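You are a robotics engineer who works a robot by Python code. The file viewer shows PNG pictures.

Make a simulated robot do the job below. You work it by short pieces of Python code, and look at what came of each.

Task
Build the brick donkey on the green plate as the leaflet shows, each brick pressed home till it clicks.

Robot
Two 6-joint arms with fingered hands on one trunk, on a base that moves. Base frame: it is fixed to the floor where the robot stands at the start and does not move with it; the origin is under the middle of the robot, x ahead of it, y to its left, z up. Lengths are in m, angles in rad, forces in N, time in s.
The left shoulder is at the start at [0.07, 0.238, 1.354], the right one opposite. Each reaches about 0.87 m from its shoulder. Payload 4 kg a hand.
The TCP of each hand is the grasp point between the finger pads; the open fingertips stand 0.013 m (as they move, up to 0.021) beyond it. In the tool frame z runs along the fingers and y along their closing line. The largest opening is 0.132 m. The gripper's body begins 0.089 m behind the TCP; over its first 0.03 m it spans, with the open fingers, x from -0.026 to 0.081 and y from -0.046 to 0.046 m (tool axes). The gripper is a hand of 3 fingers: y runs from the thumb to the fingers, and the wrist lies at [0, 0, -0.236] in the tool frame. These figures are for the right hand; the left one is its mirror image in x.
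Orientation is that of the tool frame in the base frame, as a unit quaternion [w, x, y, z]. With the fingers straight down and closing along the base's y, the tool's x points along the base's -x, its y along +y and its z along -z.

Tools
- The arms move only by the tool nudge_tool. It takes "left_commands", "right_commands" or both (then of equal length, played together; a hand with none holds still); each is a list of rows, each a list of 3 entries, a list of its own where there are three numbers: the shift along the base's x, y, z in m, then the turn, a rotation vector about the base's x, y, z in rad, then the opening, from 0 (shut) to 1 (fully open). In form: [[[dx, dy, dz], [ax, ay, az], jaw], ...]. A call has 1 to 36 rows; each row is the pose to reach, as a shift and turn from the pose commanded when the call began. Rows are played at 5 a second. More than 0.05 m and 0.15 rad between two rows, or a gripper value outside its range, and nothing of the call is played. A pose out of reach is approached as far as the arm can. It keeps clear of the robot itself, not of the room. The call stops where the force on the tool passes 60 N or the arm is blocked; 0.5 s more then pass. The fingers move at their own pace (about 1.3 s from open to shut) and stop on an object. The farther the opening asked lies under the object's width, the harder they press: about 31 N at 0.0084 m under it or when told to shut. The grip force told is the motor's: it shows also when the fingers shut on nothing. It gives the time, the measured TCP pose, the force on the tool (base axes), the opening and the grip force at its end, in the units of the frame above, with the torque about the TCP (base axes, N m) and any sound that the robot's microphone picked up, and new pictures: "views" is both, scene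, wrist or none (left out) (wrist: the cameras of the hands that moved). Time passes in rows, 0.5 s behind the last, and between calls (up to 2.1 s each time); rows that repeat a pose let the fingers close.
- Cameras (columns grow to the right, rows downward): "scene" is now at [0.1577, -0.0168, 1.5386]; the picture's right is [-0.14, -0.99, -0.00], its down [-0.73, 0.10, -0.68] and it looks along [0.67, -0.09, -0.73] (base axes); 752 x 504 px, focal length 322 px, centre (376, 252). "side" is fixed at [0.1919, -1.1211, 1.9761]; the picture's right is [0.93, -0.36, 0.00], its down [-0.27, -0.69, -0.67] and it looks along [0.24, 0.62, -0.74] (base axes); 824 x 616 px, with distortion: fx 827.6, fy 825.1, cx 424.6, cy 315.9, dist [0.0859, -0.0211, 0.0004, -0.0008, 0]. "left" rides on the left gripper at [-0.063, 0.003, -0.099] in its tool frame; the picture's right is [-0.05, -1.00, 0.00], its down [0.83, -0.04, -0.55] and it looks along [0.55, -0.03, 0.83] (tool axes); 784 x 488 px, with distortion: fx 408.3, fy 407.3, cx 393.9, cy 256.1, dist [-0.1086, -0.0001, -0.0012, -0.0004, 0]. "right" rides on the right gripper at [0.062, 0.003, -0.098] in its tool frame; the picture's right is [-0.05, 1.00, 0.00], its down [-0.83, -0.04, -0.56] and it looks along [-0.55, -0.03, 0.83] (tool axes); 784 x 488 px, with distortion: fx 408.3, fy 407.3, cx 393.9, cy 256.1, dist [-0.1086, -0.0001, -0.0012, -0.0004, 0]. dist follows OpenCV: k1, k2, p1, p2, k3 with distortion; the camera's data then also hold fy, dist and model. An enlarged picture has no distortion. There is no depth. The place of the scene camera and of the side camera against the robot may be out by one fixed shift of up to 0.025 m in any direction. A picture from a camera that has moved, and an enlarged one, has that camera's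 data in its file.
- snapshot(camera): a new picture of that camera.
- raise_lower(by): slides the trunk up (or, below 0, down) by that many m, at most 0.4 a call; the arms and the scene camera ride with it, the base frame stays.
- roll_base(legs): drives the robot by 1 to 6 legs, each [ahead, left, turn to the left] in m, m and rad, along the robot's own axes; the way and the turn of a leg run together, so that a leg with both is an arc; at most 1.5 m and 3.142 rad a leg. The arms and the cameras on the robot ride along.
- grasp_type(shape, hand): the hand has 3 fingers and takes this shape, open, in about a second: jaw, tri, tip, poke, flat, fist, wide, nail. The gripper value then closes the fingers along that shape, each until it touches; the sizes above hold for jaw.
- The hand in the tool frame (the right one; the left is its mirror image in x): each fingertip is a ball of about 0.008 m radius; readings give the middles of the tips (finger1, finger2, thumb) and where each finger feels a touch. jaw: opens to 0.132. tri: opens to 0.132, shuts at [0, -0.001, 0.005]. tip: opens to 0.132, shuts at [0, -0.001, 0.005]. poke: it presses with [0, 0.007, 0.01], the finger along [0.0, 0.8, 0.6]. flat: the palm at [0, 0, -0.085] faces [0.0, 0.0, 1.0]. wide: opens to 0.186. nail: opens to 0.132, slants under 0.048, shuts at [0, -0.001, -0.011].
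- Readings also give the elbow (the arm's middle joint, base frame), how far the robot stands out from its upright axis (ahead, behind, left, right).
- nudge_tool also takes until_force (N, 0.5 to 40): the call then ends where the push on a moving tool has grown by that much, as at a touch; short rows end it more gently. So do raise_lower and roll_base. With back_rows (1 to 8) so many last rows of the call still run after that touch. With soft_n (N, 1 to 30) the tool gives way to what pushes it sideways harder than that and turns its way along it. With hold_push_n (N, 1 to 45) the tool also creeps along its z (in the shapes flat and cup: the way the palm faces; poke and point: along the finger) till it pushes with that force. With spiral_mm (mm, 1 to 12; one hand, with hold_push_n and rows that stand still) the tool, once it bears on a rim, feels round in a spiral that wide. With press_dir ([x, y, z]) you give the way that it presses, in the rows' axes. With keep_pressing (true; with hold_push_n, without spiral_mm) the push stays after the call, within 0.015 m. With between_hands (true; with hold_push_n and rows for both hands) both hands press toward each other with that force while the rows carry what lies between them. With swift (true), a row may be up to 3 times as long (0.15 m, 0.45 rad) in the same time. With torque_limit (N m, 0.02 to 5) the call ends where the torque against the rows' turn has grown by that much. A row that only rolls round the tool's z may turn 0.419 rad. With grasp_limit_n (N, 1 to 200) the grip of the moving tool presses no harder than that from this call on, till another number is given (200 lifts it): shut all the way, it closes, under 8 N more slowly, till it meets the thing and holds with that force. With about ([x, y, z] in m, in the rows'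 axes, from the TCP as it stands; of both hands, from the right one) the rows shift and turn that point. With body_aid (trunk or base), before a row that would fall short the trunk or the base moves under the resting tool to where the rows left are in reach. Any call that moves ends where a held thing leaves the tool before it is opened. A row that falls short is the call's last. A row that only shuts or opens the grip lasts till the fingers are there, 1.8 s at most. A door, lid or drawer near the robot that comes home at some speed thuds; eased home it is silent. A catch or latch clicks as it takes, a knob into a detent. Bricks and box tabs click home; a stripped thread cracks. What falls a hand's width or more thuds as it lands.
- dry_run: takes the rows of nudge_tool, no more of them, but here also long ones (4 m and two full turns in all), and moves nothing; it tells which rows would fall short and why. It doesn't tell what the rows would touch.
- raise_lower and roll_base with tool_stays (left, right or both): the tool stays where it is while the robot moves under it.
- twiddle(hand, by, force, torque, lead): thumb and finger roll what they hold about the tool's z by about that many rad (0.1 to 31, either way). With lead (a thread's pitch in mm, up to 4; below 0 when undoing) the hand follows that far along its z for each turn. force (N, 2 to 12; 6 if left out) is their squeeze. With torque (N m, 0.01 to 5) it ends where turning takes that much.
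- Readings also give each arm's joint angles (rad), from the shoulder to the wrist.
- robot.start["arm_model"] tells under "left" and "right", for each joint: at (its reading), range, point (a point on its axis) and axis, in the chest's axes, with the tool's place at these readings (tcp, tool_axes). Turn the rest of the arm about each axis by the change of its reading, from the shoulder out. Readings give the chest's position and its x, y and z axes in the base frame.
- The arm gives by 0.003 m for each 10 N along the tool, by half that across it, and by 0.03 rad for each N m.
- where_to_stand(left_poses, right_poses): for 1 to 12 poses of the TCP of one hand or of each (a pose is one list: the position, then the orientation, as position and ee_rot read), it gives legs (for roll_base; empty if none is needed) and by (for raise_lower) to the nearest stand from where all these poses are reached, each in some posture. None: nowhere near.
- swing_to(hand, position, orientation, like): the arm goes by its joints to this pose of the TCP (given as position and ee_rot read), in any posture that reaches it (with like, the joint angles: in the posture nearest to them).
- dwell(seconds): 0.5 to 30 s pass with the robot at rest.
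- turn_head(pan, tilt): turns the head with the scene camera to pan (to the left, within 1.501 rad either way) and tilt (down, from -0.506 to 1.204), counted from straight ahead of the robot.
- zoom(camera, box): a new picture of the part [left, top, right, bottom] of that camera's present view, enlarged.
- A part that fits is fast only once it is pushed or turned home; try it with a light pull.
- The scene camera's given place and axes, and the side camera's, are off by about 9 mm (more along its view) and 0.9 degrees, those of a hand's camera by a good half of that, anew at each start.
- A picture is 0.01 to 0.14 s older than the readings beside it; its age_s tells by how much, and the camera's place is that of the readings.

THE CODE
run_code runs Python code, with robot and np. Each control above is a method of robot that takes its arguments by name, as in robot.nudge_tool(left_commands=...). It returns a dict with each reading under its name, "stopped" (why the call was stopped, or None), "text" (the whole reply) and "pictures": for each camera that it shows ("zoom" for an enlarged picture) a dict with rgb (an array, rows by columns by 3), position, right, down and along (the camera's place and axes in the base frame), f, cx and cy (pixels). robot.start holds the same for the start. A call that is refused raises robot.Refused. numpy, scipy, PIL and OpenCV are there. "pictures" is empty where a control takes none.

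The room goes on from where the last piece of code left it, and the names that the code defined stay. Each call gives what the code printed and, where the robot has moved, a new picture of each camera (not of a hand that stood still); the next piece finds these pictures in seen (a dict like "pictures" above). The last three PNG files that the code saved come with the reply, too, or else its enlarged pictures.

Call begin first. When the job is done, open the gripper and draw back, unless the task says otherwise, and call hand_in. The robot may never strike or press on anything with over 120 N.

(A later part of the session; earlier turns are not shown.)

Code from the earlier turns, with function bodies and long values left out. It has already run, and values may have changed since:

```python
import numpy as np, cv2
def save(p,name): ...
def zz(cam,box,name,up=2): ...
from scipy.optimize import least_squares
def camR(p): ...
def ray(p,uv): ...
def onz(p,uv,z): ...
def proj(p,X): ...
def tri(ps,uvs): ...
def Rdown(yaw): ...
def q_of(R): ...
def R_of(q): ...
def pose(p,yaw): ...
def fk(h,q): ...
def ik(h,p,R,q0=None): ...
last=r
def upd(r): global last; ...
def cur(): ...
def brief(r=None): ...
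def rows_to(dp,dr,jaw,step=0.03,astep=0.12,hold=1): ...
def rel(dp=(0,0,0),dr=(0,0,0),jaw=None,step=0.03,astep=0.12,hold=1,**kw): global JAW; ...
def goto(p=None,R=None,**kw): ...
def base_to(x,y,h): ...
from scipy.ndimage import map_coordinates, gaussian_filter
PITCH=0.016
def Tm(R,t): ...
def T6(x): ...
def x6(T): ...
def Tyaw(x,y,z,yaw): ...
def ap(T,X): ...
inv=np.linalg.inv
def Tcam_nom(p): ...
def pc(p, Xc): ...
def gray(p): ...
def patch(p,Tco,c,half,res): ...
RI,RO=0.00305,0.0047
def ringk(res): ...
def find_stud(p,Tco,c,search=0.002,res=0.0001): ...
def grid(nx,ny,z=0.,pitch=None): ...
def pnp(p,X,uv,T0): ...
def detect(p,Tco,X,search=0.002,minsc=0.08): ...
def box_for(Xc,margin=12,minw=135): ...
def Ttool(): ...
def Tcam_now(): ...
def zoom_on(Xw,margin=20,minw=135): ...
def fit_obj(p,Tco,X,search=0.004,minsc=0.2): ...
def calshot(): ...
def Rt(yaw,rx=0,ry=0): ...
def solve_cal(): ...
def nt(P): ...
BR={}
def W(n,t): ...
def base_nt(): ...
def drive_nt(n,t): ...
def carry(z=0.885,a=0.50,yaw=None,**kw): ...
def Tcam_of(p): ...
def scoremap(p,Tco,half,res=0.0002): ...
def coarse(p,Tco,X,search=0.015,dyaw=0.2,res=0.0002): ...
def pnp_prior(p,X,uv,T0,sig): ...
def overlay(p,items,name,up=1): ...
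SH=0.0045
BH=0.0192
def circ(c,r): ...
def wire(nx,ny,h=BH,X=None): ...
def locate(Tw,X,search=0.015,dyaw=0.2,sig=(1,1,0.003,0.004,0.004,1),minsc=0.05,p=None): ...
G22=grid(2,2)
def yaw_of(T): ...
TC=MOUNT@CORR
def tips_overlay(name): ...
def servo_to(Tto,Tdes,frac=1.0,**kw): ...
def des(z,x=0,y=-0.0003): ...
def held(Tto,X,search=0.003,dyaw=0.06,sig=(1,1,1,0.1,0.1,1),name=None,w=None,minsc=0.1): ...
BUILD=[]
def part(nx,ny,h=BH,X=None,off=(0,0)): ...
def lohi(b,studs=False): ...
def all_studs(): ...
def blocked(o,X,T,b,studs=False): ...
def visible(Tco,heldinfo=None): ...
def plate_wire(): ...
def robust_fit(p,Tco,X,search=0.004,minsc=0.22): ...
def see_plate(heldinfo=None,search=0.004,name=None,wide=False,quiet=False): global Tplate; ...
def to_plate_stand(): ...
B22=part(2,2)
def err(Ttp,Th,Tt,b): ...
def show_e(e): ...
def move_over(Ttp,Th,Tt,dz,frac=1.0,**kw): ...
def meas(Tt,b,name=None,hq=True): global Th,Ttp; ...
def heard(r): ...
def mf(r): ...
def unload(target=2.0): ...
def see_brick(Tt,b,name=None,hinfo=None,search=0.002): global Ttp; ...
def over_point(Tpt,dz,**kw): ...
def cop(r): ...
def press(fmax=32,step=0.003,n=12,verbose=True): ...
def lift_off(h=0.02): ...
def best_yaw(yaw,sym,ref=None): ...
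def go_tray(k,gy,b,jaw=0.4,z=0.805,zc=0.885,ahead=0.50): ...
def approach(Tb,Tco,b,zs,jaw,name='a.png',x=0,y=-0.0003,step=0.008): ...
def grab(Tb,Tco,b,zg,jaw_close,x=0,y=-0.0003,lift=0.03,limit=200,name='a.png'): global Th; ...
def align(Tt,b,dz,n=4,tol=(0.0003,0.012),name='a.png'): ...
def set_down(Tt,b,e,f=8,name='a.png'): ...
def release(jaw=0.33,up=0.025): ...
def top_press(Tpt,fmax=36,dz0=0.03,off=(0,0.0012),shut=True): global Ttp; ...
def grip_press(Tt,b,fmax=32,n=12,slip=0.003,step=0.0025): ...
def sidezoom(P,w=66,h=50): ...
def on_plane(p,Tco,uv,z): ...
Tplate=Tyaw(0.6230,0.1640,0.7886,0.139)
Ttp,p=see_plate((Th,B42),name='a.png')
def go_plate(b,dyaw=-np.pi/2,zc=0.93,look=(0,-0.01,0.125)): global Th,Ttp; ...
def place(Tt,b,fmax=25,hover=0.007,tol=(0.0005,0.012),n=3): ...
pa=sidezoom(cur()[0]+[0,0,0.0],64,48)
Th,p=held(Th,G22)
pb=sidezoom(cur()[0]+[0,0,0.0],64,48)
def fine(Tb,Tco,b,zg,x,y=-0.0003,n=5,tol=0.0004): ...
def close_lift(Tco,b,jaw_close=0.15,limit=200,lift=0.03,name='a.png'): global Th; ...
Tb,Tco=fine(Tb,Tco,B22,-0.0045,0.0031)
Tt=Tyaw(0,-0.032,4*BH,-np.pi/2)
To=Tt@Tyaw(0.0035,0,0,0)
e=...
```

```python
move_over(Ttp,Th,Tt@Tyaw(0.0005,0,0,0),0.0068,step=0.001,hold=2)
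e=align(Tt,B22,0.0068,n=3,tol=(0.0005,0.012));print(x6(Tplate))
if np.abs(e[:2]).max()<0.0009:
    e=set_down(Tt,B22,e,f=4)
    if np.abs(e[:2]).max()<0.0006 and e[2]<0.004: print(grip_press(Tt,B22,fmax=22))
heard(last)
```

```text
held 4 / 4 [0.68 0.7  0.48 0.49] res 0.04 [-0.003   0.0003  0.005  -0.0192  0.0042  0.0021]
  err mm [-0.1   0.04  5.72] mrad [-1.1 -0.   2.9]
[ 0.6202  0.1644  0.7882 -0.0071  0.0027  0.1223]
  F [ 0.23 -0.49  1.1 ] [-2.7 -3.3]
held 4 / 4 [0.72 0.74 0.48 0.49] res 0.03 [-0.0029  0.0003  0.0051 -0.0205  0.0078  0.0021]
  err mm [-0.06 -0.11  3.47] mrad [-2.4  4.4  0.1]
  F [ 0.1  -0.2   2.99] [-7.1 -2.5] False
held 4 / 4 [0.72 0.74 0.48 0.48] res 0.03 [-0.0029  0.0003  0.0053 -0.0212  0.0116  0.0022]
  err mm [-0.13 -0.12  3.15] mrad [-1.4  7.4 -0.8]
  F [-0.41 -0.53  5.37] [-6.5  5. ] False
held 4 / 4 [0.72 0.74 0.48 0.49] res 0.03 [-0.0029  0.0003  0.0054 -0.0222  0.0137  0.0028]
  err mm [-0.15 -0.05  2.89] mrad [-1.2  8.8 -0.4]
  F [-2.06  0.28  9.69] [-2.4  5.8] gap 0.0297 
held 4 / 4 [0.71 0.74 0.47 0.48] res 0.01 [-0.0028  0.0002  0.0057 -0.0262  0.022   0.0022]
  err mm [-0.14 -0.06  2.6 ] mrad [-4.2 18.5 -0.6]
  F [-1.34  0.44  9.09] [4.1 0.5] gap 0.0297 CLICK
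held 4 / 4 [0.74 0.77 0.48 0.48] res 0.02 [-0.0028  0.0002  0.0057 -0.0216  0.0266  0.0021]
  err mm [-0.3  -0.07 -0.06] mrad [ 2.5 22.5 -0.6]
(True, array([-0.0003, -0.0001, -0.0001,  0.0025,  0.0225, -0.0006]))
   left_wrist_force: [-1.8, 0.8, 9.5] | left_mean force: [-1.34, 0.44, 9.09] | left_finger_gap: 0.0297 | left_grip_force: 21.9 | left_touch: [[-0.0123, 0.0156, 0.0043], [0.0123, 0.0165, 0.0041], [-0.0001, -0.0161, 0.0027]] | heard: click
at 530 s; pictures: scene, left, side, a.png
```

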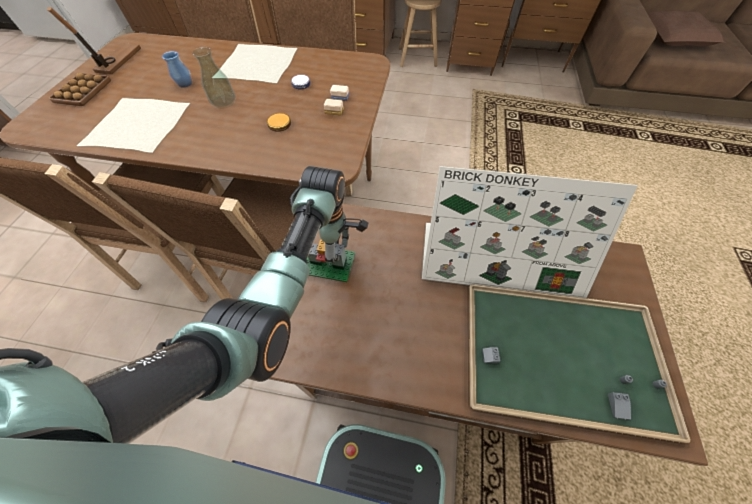

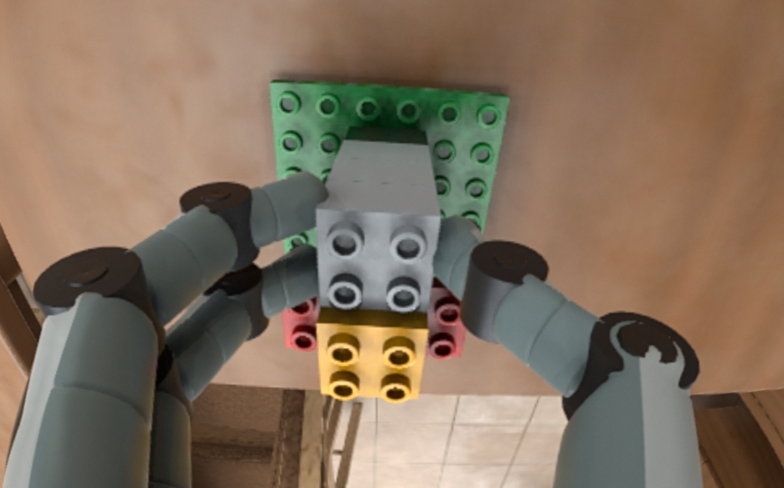

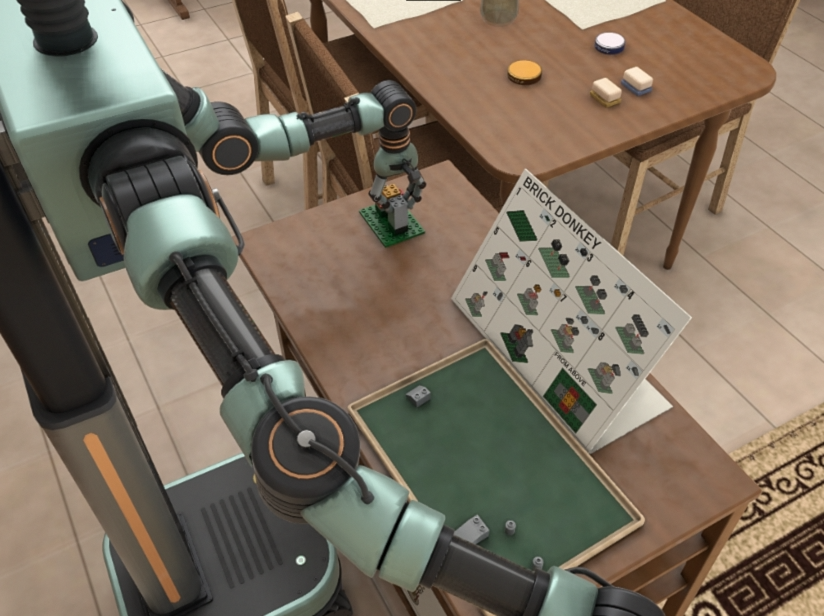

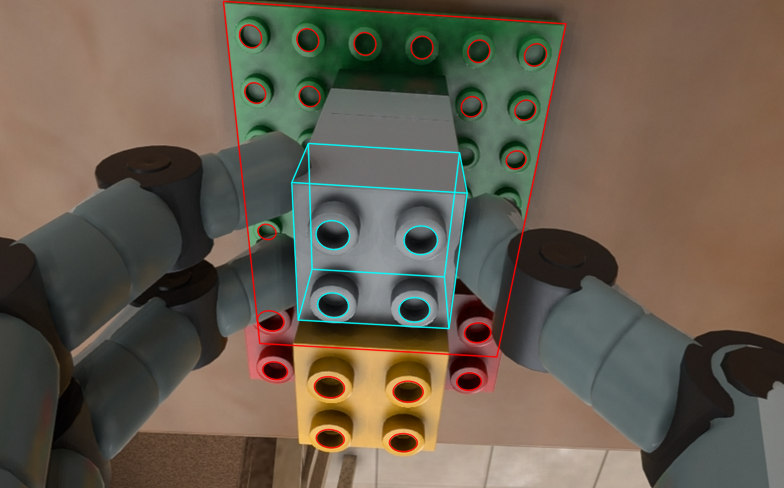

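```python
print(grip_press(Tt,B22,fmax=14,n=3))
release(jaw=0.31);e=see_brick(Tt,B22,'a.png')
zz('side',[355,165,435,235],'b.png',1);
```

```text
F [-3.46  0.77 13.13] [ 1.1 -3. ] gap 0.0297 
held 4 / 4 [0.76 0.78 0.48 0.48] res 0.01 [-0.0029  0.      0.0061 -0.0212  0.0166  0.0024]
  err mm [-0.22 -0.06 -0.2 ] mrad [ 2.7 11.9 -0.8]
  F [-2.33 -0.12 17.  ] [-2.3  0.7] gap 0.0297 
held 4 / 4 [0.76 0.78 0.48 0.48] res 0.05 [-0.0028  0.0001  0.0064 -0.0232  0.0151  0.0028]
  err mm [-0.09 -0.12 -0.16] mrad [ 2.9  9.8 -0.9]
(False, array([-0.0001, -0.0001, -0.0002,  0.0029,  0.0098, -0.0009]))
unloaded [0.46 0.1  1.35]
   left_wrist_force: [0.5, 0.0, -0.1] | left_mean force: [0.11, 0.08, 0.07] | left_finger_gap: 0.0419 | left_grip_force: 0.0
plate 22 / 23 res 0.25 [ 0.6178  0.1638  0.7889 -0.006   0.0031  0.1257]
held 4 / 4 [0.67 0.66 0.46 0.45] res 0.03 [-0.0036 -0.0017 -0.02   -0.018   0.0197 -0.0001]
  err mm [-0.13 -0.08 -0.04] mrad [ 0.8 15.6 -0.4]
8.76 times; it has an f, cx and cy of its own
at 538 s; pictures: scene, left, side, a.png, b.png
```

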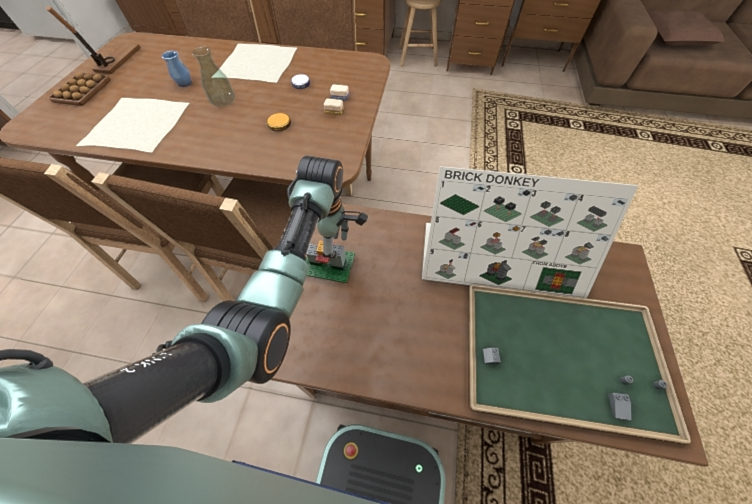

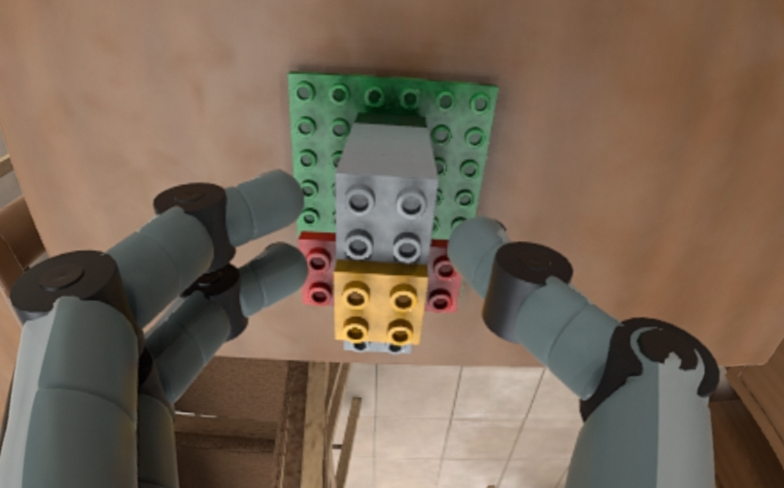

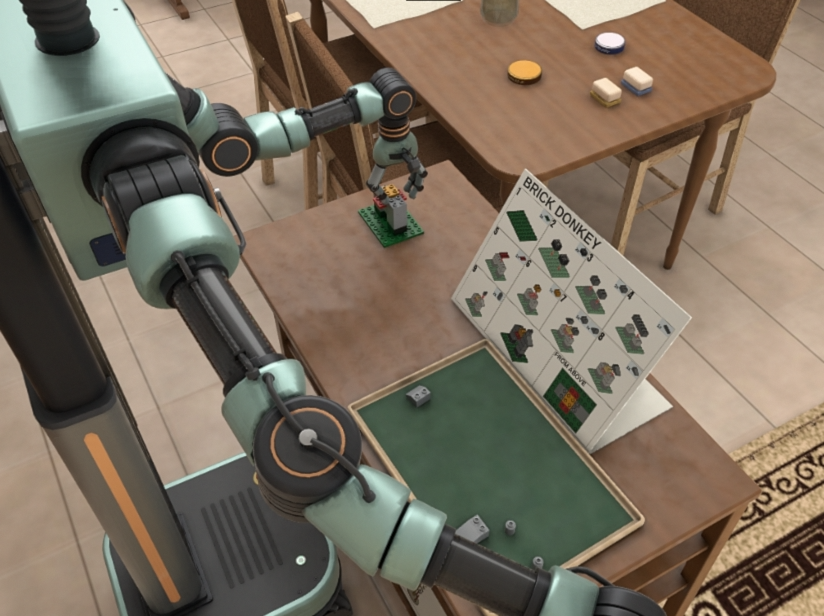

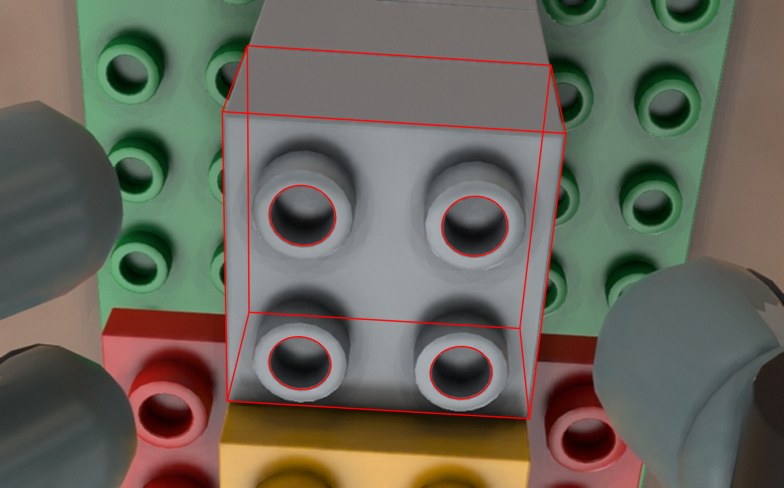

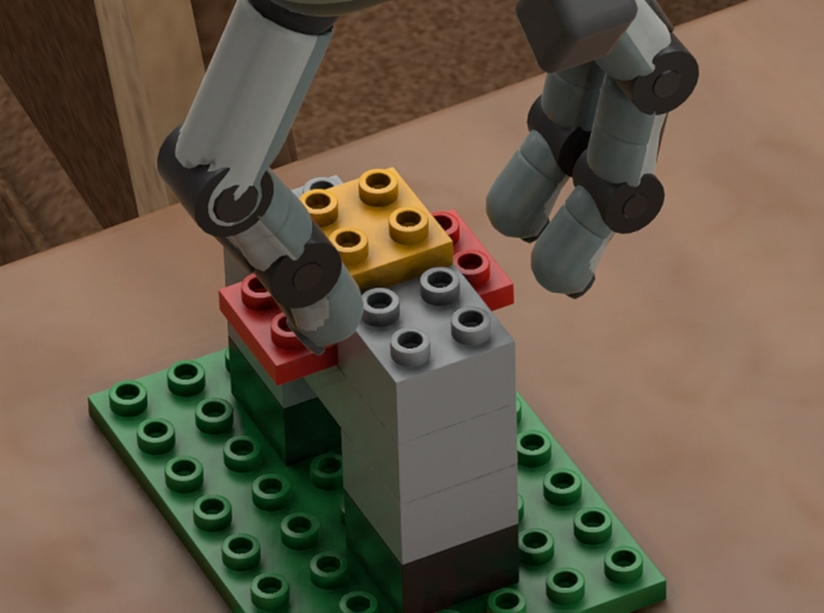

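```python
BUILD.append(dict(B22,T=Tt,name='neck'))
LIP=0.0034
def slope_wire(nx,lip=LIP):
    a=nx*PITCH/2-1e-4;b=PITCH-1e-4;xf=a-PITCH+1e-4;zt=-SH;zb=-SH-BH
    prof=[(a,zb),(a,zt),(xf,zt),(-a,zb+lip),(-a,zb),(a,zb)]
    out=[np.array([[x,s*b,z] for x,z in prof]) for s in(-1,1)]+[np.array([[x,-b,z],[x,b,z]]) for x,z in prof[:-1]]
    return out+[circ([a+1e-4-PITCH/2,s*PITCH/2,0],RI) for s in(-1,1)]
SL2=dict(part(2,2,BH,[[0.008,-0.008,0],[0.008,0.008,0]]),w=slope_wire(2))
SL3=dict(part(3,2,BH,[[0.016,-0.008,0],[0.016,0.008,0]]),w=slope_wire(3))
rel([0,0,0.03])
gy=np.radians(-72.7)
cs=BR['sl2'][0].copy();BR['sl2c']=(cs-0.008*np.array([np.cos(gy),np.sin(gy),0]),gy)
Tb,Tco,p=go_tray('sl2c',gy,SL2,zc=0.93)
p=robot.zoom(camera='left',box=[230,40,560,300])['pictures']['zoom']
overlay(p,[(Tco,SL2['w'],(0,255,255))],'a.png',2);pS=p;TcoS=Tco
zz('side',[385,365,455,425],'b.png',1);
```

```text
base nt [-0.0356 -0.5885] odo [0.035, -0.5979, 0.111] chest [0.0322, -0.5887, 1.3981] [0.9938, 0.1115, 0.0013] None
loc 2 / 2 sc [0.47 0.48] res 0.0 [ 0.505  -0.2953  0.8074 -0.     -0.     -1.2655]
10.21 times; it has an f, cx and cy of its own
at 546 s; pictures: scene, right, left, side, a.png, b.png
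```

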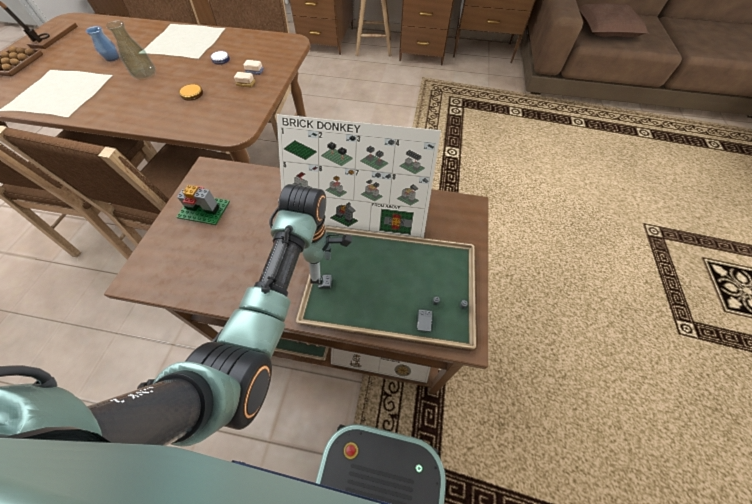

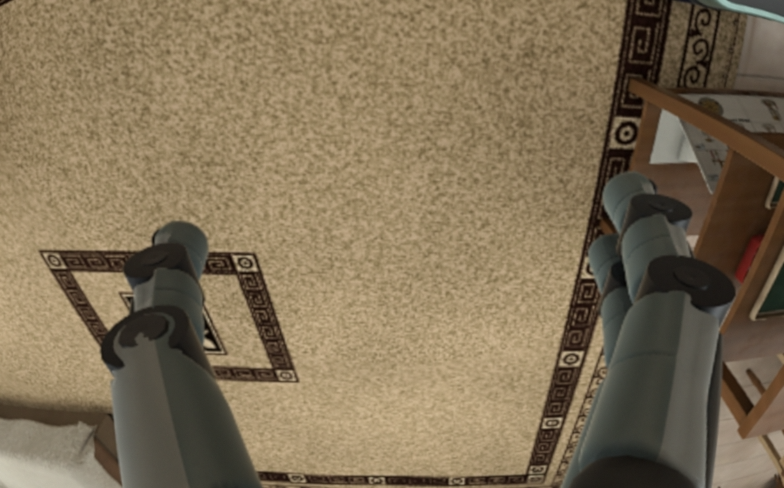

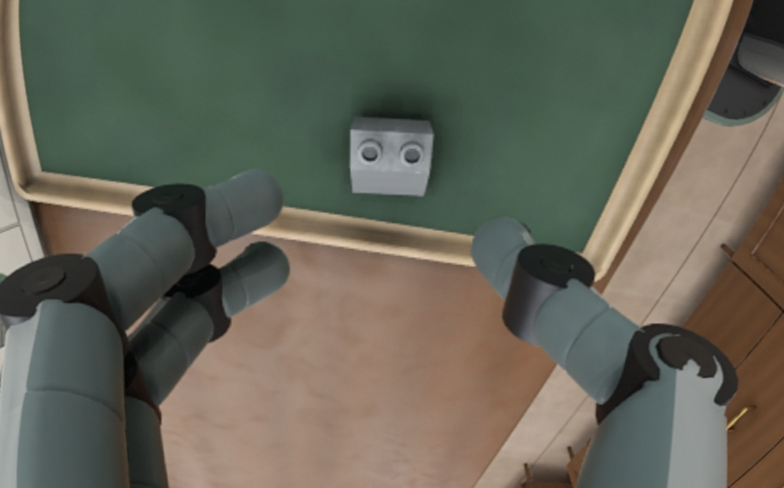

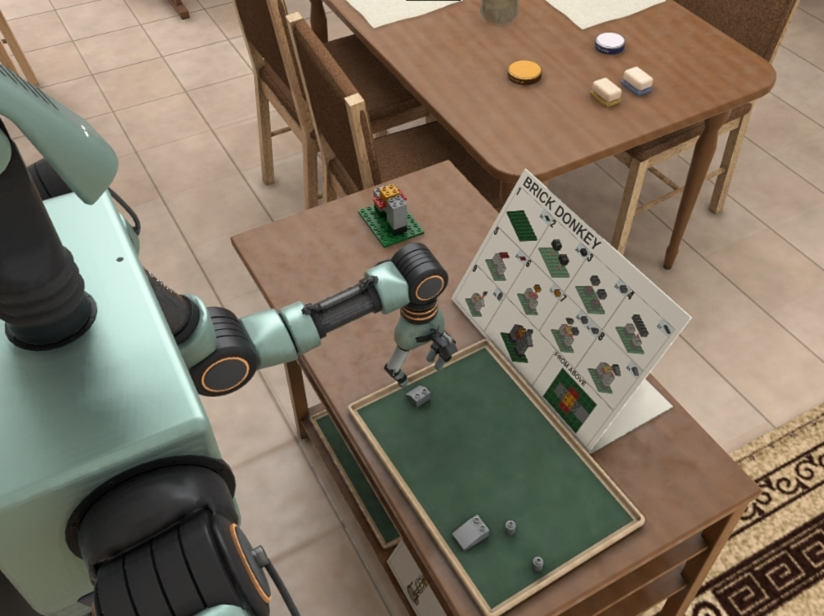

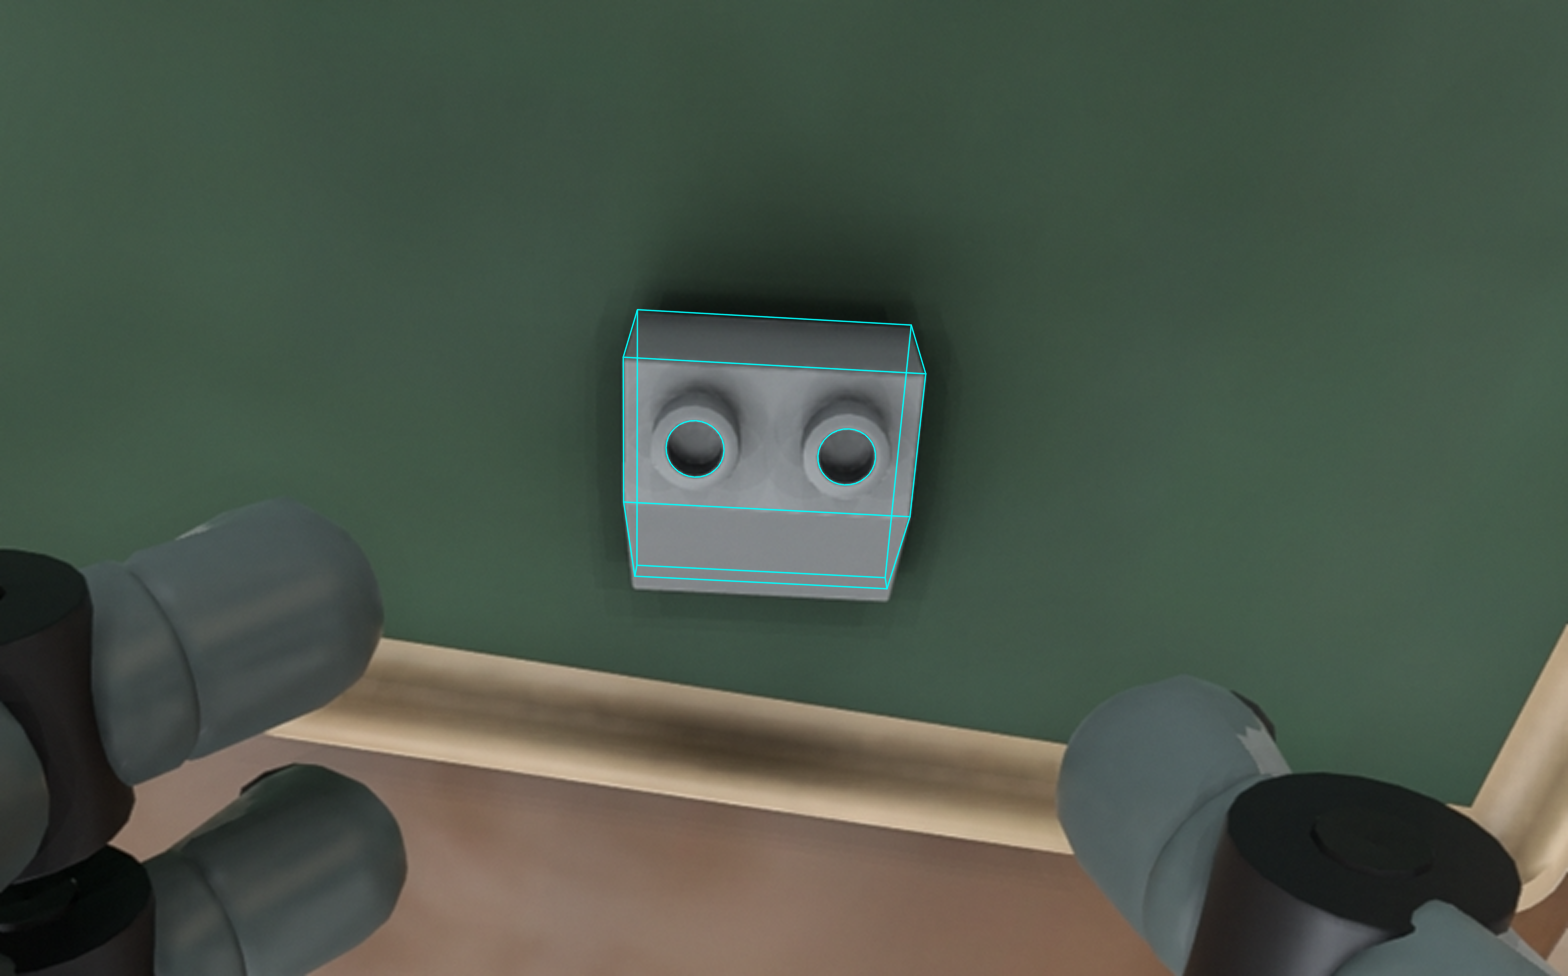

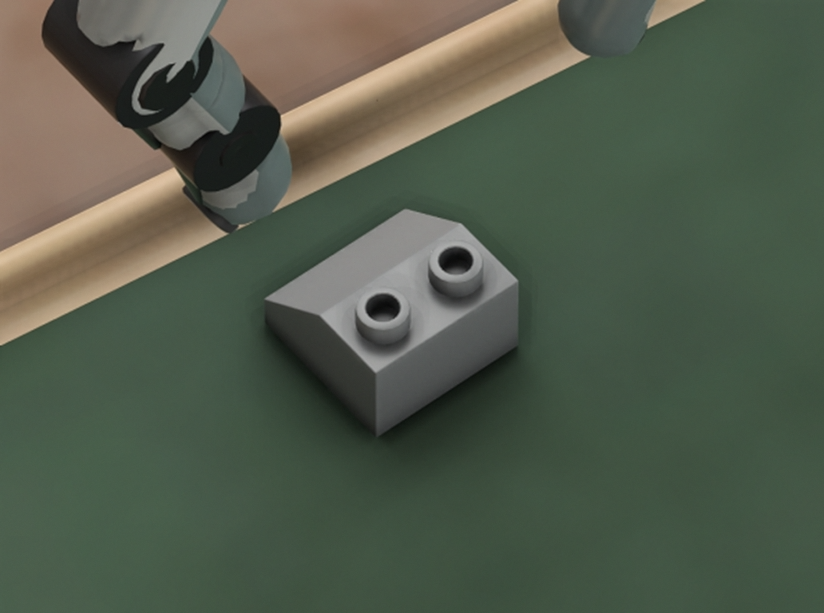

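```python
for uv,y in [((634,588),0.0159),((889,601),-0.0159)]:
    s=least_squares(lambda z:pc(pS,ap(TcoS,[-0.0159,y,z[0]]))-(np.array(uv)+0.5)/2+0.5,[-0.018]);print('lip',s.x+SH+BH,s.fun)
P=on_plane(pS,TcoS,np.array([(385,638),(1065,744)])/2,-SH-BH);d=P[1]-P[0];nn=np.array([d[1],-d[0]]);nn/=np.linalg.norm(nn);nn*=np.sign(nn@P[0,:2]);print('rim',nn,P[:,:2]@nn)
SL2['w']=slope_wire(2,0.0064);SL3['w']=slope_wire(3,0.0064)
def edge_fit(p,Tco,edges,X,sig=(0.003,0.003,0.003,0.05,0.05,0.05),widths=(8,4,3),mask=None,verbose=True):
    img=np.asarray(p['rgb']).astype(np.float32);img=cv2.GaussianBlur(img,(0,0),0.8);T0=Tco.copy();sig=np.array(sig)
    for w in widths:
        idx,uv,sc=detect(p,Tco,X,0.0012,0.15) if len(X) else (np.zeros(0,int),np.zeros((0,2)),[])
        Ps=[];Ns=[];Us=[];Es=[]
        for ei,E in enumerate(edges):
            E=np.array(E,float)
            if len(E)==2: t=np.linspace(0.08,0.92,14)[:,None];P=E[0]+(E[1]-E[0])*t;Q=P+(E[1]-E[0])*0.01
            else: P=E[:-1];Q=P+(E[1:]-E[:-1])*0.05
            u=pc(p,ap(Tco,P));tg=pc(p,ap(Tco,Q))-u;tg/=np.linalg.norm(tg,axis=1,keepdims=True);nrm=np.c_[-tg[:,1],tg[:,0]]
            s=np.arange(-w-1,w+1.01,0.25)
            for Pi,ui,ni,ti in zip(P,u,nrm,tg):
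                if not(w+4<ui[0]<img.shape[1]-w-4 and w+4<ui[1]<img.shape[0]-w-4): continue
                q=ui+s[:,None,None]*ni+np.arange(-3,4)[None,:,None]*ti
                prof=np.stack([map_coordinates(img[...,c],[q[...,1],q[...,0]],order=1).mean(1) for c in range(3)],-1)
                g=np.linalg.norm(prof[8:]-prof[:-8],axis=1);k=g.argmax()
                if g[k]<5 or k==0 or k==len(g)-1: continue
                Ps.append(Pi);Ns.append(ni);Us.append(ui+ni*s[k+4]);Es.append(ei)
        Ps=np.array(Ps);Ns=np.array(Ns);Us=np.array(Us);Es=np.array(Es)
        def f(x):
            T=T0@T6(x);r=((pc(p,ap(T,Ps))-Us)*Ns).sum(1)/0.7
            return np.r_[r,(pc(p,ap(T,X[idx]))-uv).ravel()/0.25 if len(idx) else [],x/sig]
        s=least_squares(f,x6(inv(T0)@Tco),loss='cauchy',f_scale=1.5,x_scale=[1e-3]*3+[1e-2]*3);Tco=T0@T6(s.x)
    r=s.fun[:len(Ps)]*0.7
    if verbose: print('   edges',[(int((Es==i).sum()),round(float(np.median(r[Es==i])),1) if (Es==i).any() else None) for i in range(len(edges))],'studs',len(idx),(s.fun[len(Ps):-6]*0.25).round(1))
    return Tco
def slope_edges(nx,lip=0.0064,studs_near=True):
    a=nx*PITCH/2-1e-4;b=PITCH-1e-4;xf=a-PITCH+1e-4;zt=-SH;zb=-SH-BH
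    E=[[(-a,-b,zb+lip),(-a,b,zb+lip)]]
    for s in(-1,1): E+=[[(a,s*b,zt),(xf,s*b,zt)],[(xf,s*b,zt),(-a,s*b,zb+lip)]]
    if studs_near: E+=[[(a,-b,zb),(a,b,zb)]]+[[(a,s*b,zb),(a,s*b,zt)] for s in(-1,1)]
    else: E+=[[(-a,-b,zb),(-a,b,zb)],[(a,-b,zt),(a,b,zt)]]
    return E
def make_fit(b,edges):
    def fit(Tto,name=None,search=0.003):
        Tco=inv(TC)@Tto;lo,hi=lohi(b,True)
        p=robot.zoom(camera='left',box=box_for(ap(Tco,[[x,y,z] for x in(lo[0],hi[0]) for y in(lo[1],hi[1]) for z in(lo[2],hi[2])]),14))['pictures']['zoom']
        Tco,s0=coarse(p,Tco,b['X'],search,0.08)
        idx,uv,sc=detect(p,Tco,b['X'],0.0015,0.1);Tco,res=pnp_prior(p,b['X'][idx],uv,Tco,(1,1,1,0.01,0.01,1))
        Tco=edge_fit(p,Tco,edges,b['X'],widths=(12,6,3))
        print('held',x6(inv(des(0,0,0))@TC@Tco))
        if name: overlay(p,[(Tco,b['w'],(255,0,0))],name)
        return TC@Tco,p
    return fit
SL2['fit']=make_fit(SL2,slope_edges(2))
Tb,Tco=approach(Tb,Tco,SL2,[0.022,0.008],0.31,x=-0.0034)
Tt_,p=SL2['fit'](TC@Tco,'a.png');print(x6(Ttool()@Tt_))
```

```text
lip [0.007] [-0.992  -0.1905]
lip [0.0072] [-0.2893  0.0453]
rim [-0.9926  0.1216] [0.0338 0.0338]
loc 2 / 2 sc [0.45 0.43] res 0.0 [ 0.5045 -0.2953  0.8062 -0.     -0.     -1.2649]
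   in tool [ 0.0024 -0.0008 -0.022   0.0008 -0.0025 -0.0048] [ 0.16  0.2  -0.02]
loc 2 / 2 sc [0.46 0.44] res 0.0 [ 0.5044 -0.2954  0.8063 -0.     -0.     -1.2652]
   in tool [ 0.0037 -0.0002 -0.0078 -0.0005 -0.002  -0.0032] [-0.09 -0.12  0.18]
   edges [(0, None), (14, -0.2), (14, 0.4), (14, 0.5), (14, -0.3), (0, None), (14, -1.8), (14, 2.2)] studs 2 [ 0.  0.  0. -0.]
held [ 0.0037 -0.0002 -0.0077 -0.0005 -0.002  -0.003 ]
[ 0.5054 -0.2951  0.8048  0.0004  0.0029 -1.2656]
at 548 s; pictures: scene, left, side, a.png
```

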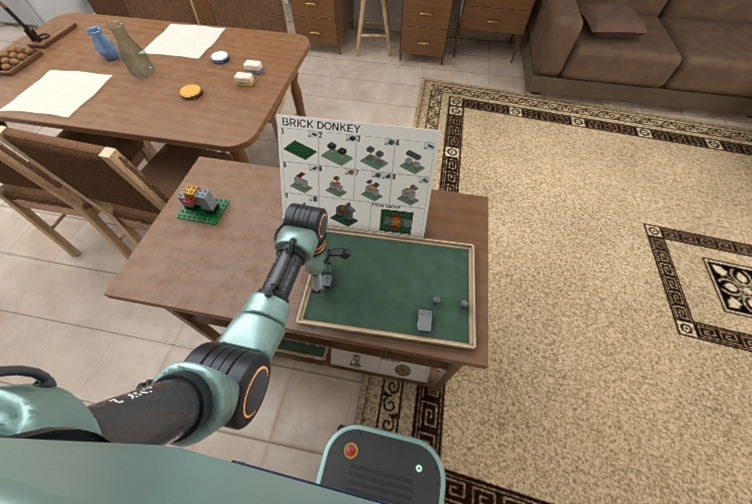

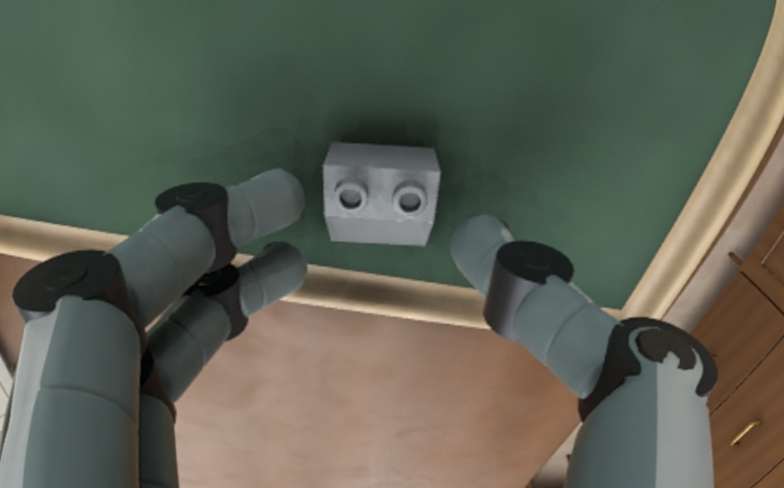

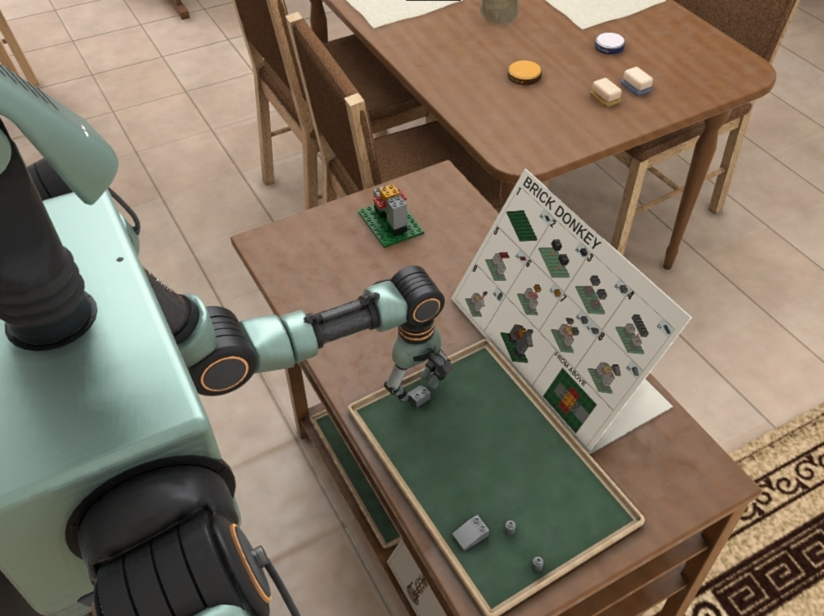

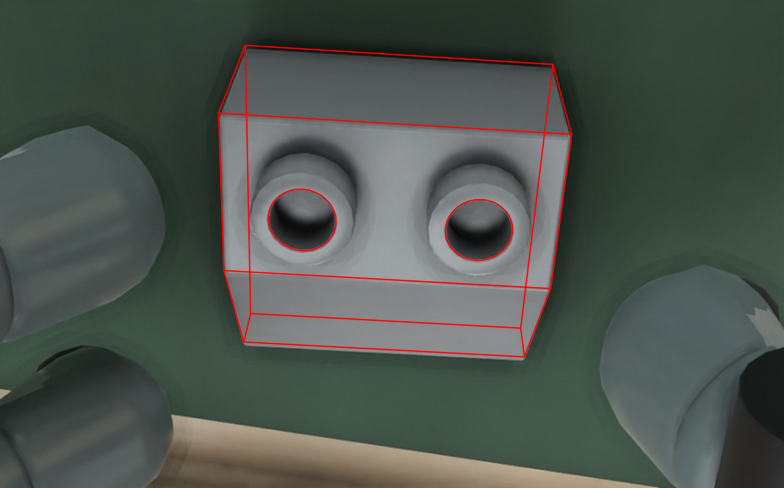

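```python
LIP=0.0071
def slope_edges(nx,lip=LIP,studs_near=True):
    a=nx*PITCH/2-1e-4;b=PITCH-1e-4;xf=a-PITCH+1e-4;zt=-SH;zb=-SH-BH;v=0.0002
    E=[[(-a,-b,zb+lip),(-a,b,zb+lip)]]
    for s in(-1,1): E+=[[(a,s*b,zt),(xf,s*b,zt)],[(xf,s*b,zt),(-a,s*b,zb+lip)]]
    if studs_near: E+=[[(a-v,-b,zb+v),(a-v,b,zb+v)]]+[[(a-v,s*(b-v/2),zb),(a-v,s*(b-v/2),zt)] for s in(-1,1)]
    else: E+=[[(-a+v,-b,zb+v),(-a+v,b,zb+v)],[(a,-b,zt),(a,b,zt)]]
    return E
SL2['w']=slope_wire(2,LIP);SL3['w']=slope_wire(3,LIP)
SL2['fit']=make_fit(SL2,slope_edges(2))
Tt_,p=SL2['fit'](TC@Tco,'b.png')
r=servo_to(TC@Tco,des(-0.0055,-0.0034),step=0.002,hold=2,until_force=3)
Tb,Tco,p=locate(Tb,SL2['X'],0.003,0.04)
Tb,Tco=fine(Tb,Tco,SL2,-0.006,-0.0034)
r=rel(jaw=0.15,hold=5,grasp_limit_n=20);heard(r)
Th,p=SL2['fit'](TC@Tco)
r=rel([0,0,0.006],step=0.002,hold=2);heard(r);print(r['left_fingertips'])
Th,p=SL2['fit'](Th)
r=upd(robot.dwell(seconds=8));heard(r)
Th,p=SL2['fit'](Th,'a.png')
```

```text
edges [(14, 0.2), (14, -0.3), (14, -0.5), (14, 0.5), (14, 0.6), (14, 0.7), (14, -0.3), (14, 0.5)] studs 2 [ 0.  0.  0. -0.]
held [ 0.0037 -0.0002 -0.0077 -0.0005 -0.002  -0.003 ]
loc 2 / 2 sc [0.45 0.44] res 0.0 [ 0.5046 -0.295   0.8065 -0.     -0.     -1.2658]
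   off [0.23 0.03 0.7 ] [-0.21  0.05  0.12]
   left_wrist_force: [-1.7, 1.2, 4.2] | left_mean force: [-0.68, 0.42, 1.85] | left_finger_gap: 0.0265 | left_grip_force: 19.7 | left_touch: [[-0.0114, 0.0169, 0.0045], [0.0085, 0.0172, 0.0099], [0.0, -0.0151, 0.0037]]
   edges [(1, 0.7), (2, 2.5), (4, 0.4), (3, 2.5), (0, None), (0, None), (0, None), (8, -0.9)] studs 2 [ 0.  -0.1  0.  -0.1]
held [ 0.0032  0.0024  0.0062 -0.0006  0.0048 -0.0731]
   left_wrist_force: [1.5, 0.8, -0.1] | left_mean force: [0.15, -0.03, 0.05] | left_finger_gap: 0.0258 | left_grip_force: 19.9 | left_touch: [[-0.0114, 0.0162, 0.0053], [0.0076, 0.0159, 0.0109], [0.0007, -0.0141, 0.0047]]
[[-0.0122, 0.0221, 0.0051], [0.012, 0.0179, 0.0041], [-0.0001, -0.0195, 0.0024]]
   edges [(0, None), (1, 2.2), (3, -0.3), (3, 1.7), (0, None), (0, None), (0, None), (7, -1.5)] studs 2 [-0.1  0.1  0.1  0.1]
held [ 0.0027  0.0029  0.0063 -0.0006  0.0047 -0.0862]
   left_wrist_force: [-0.5, -0.3, -0.5] | left_mean force: [-0.05, -0.01, -0.02] | left_finger_gap: 0.0255 | left_grip_force: 19.9 | left_touch: [[-0.0109, 0.0176, 0.0052], [0.008, 0.017, 0.011], [-0.0002, -0.0143, 0.0035]]
   edges [(0, None), (0, None), (4, -1.4), (3, 1.2), (0, None), (0, None), (0, None), (7, 2.0)] studs 2 [-0.1  0.   0.1 -0.1]
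held [ 0.0025  0.0029  0.0065 -0.0006  0.0047 -0.0876]
at 562 s; pictures: scene, left, side, b.png, a.png
```

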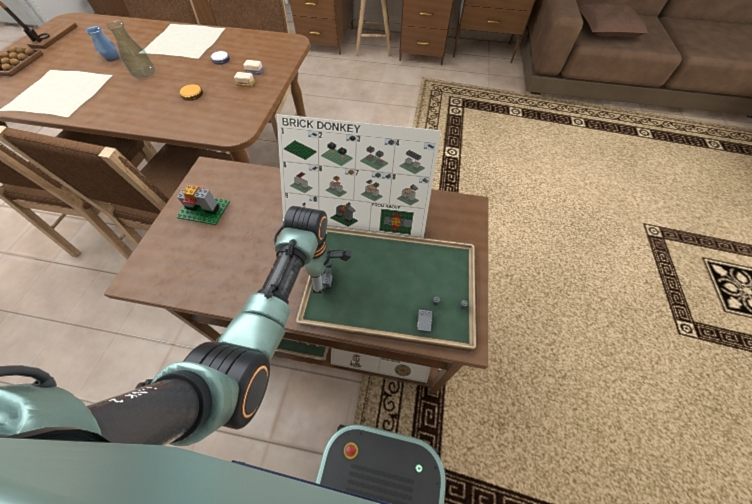

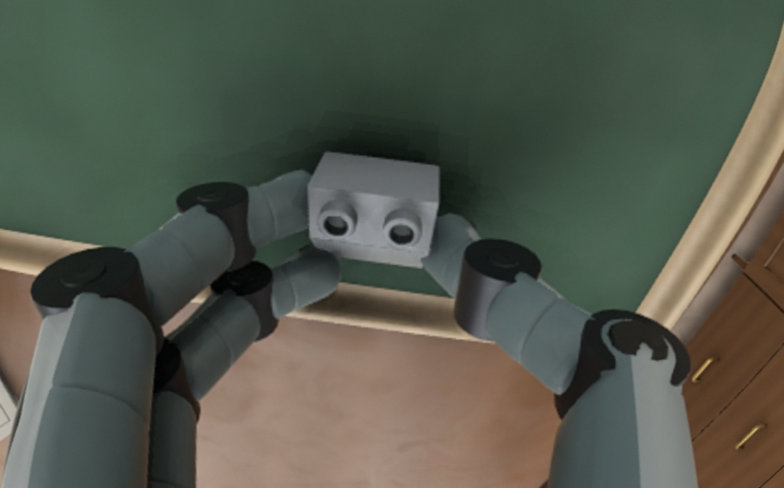

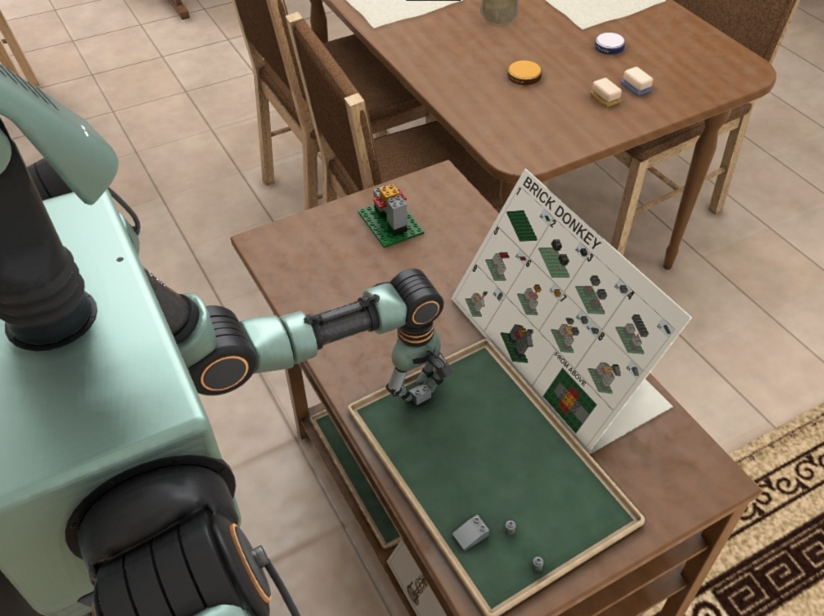

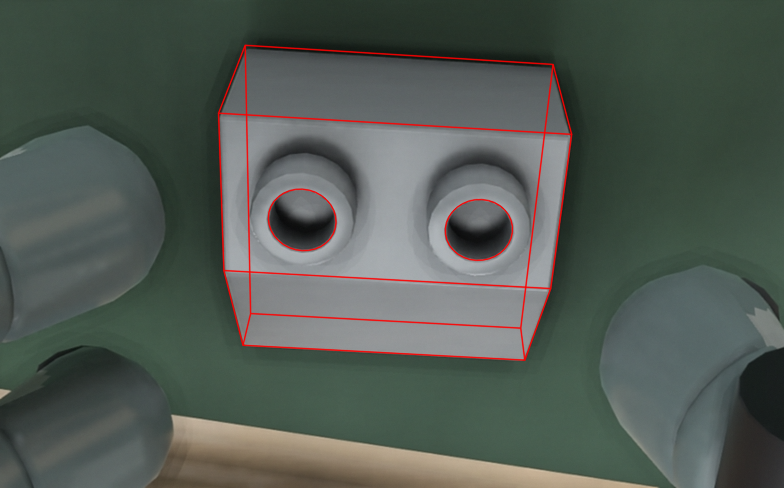

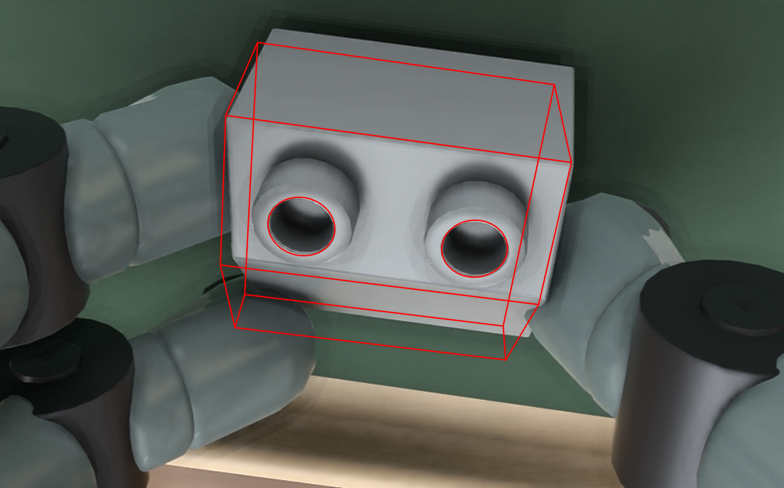

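```python
def edge_fit(p,Tco,edges,X,sig=(0.003,0.003,0.003,0.08,0.08,0.08),widths=(8,4,3),verbose=True,wstud=0.25):
    img=np.asarray(p['rgb']).astype(np.float32);img=cv2.GaussianBlur(img,(0,0),0.8);T0=Tco.copy();sig=np.array(sig)
    for w in widths:
        idx,uv,sc=detect(p,Tco,X,0.0012,0.15) if len(X) else (np.zeros(0,int),np.zeros((0,2)),[])
        Ps=[];Ns=[];Us=[];Es=[]
        for ei,E in enumerate(edges):
            E=np.array(E,float)
            if len(E)==2: t=np.linspace(0.08,0.92,14)[:,None];P=E[0]+(E[1]-E[0])*t;Q=P+(E[1]-E[0])*0.01
            else: P=E[:-1];Q=P+(E[1:]-E[:-1])*0.05
            u=pc(p,ap(Tco,P));tg=pc(p,ap(Tco,Q))-u;tg/=np.linalg.norm(tg,axis=1,keepdims=True);nrm=np.c_[-tg[:,1],tg[:,0]]
            s=np.arange(-w-1,w+1.01,0.25)
            for Pi,ui,ni,ti in zip(P,u,nrm,tg):
                if not(w+4<ui[0]<img.shape[1]-w-4 and w+4<ui[1]<img.shape[0]-w-4): continue
                q=ui+s[:,None,None]*ni+np.arange(-3,4)[None,:,None]*ti
                prof=np.stack([map_coordinates(img[...,c],[q[...,1],q[...,0]],order=1).mean(1) for c in range(3)],-1)
                g=np.linalg.norm(prof[8:]-prof[:-8],axis=1);k=g.argmax()
                if g[k]<5 or k==0 or k==len(g)-1: continue
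                Ps.append(Pi);Ns.append(ni);Us.append(ui+ni*s[k+4]);Es.append(ei)
        Ps=np.array(Ps);Ns=np.array(Ns);Us=np.array(Us);Es=np.array(Es);T1=Tco.copy()
        def f(x):
            T=T1@T6(x);r=((pc(p,ap(T,Ps))-Us)*Ns).sum(1)/0.7
            return np.r_[r,(pc(p,ap(T,X[idx]))-uv).ravel()/wstud if len(idx) else [],x6(inv(T0)@T)/sig]
        s=least_squares(f,np.zeros(6),loss='soft_l1' if w>6 else 'cauchy',f_scale=1.5,x_scale=[1e-3]*3+[1e-2]*3);Tco=T1@T6(s.x)
    r=s.fun[:len(Ps)]*0.7
    if verbose: print('   edges',[(int((Es==i).sum()),round(float(np.median(r[Es==i])),1) if (Es==i).any() else None) for i in range(len(edges))],'studs',len(idx),(s.fun[len(Ps):-6]*wstud).round(1))
    return Tco
def make_fit(b,edges):
    def fit(Tto,name=None,search=0.003,widths=(10,5,3)):
        Tco=inv(TC)@Tto;lo,hi=lohi(b,True)
        p=robot.zoom(camera='left',box=box_for(ap(Tco,[[x,y,z] for x in(lo[0],hi[0]) for y in(lo[1],hi[1]) for z in(lo[2],hi[2])]),14))['pictures']['zoom']
        Tco,s0=coarse(p,Tco,b['X'],search,0.08)
        idx,uv,sc=detect(p,Tco,b['X'],0.0015,0.1);Tco,res=pnp_prior(p,b['X'][idx],uv,Tco,(1,1,1,0.01,0.01,1))
        Tco=edge_fit(p,Tco,edges,b['X'],widths=widths,verbose=name is not None)
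        print('held',x6(inv(des(0,0,0))@TC@Tco))
        if name: overlay(p,[(Tco,b['w'],(255,0,0))],name)
        return TC@Tco,p
    return fit
SL2['fit']=make_fit(SL2,slope_edges(2))
Th,p=SL2['fit'](Th,'b.png',widths=(26,20,10,5,3))
r=rel([0.01,-0.07,0],step=0.008,hold=1,until_force=4)
r=rel([0,0,-0.009],step=0.001,hold=1,until_force=2.5);brief()
r=rel(jaw=0.33,hold=4);r=rel([0,0,0.035],step=0.005,hold=2)
upd(robot.grasp_type(shape='nail',hand='left'));r=rel(jaw=0.31,hold=5)
Tb,Tco,p=locate(Tyaw(0.01,-0.07,0,0)@Tb,SL2['X'],0.007,0.2);overlay(p,[(Tco,SL2['w'],(0,255,255))],'a.png')
```

```text
edges [(13, 0.0), (14, -0.3), (7, -0.8), (14, 0.4), (10, -0.1), (14, 0.0), (14, 0.8), (14, -0.2)] studs 2 [-0.1  0.1  0.4 -0.4]
held [ 0.0025  0.0025  0.0056 -0.0834 -0.104  -0.0436]
STOPPED stopped in row 6 (left hand): the force on the tool changed by as much as was asked; the commanded pose now lies on the row's line, as far along as the tool got
pos [ 0.5128 -0.3615  0.8037] rpy [ 0.0008 -0.0044 -1.267 ] F [0.9, -0.3, -0.9] T [0.01, 0.01, -0.01] gap 0.0259 grip 20.4 stopped stopped in row 6 (left hand): the force on the tool changed by as much as was asked; the commanded pose now lies on the row's line, as far along as the tool got
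loc 2 / 2 sc [0.46 0.45] res 0.0 [ 0.516  -0.3663  0.8072 -0.     -0.     -1.3579]
at 575 s; pictures: scene, left, side, b.png, a.png
```

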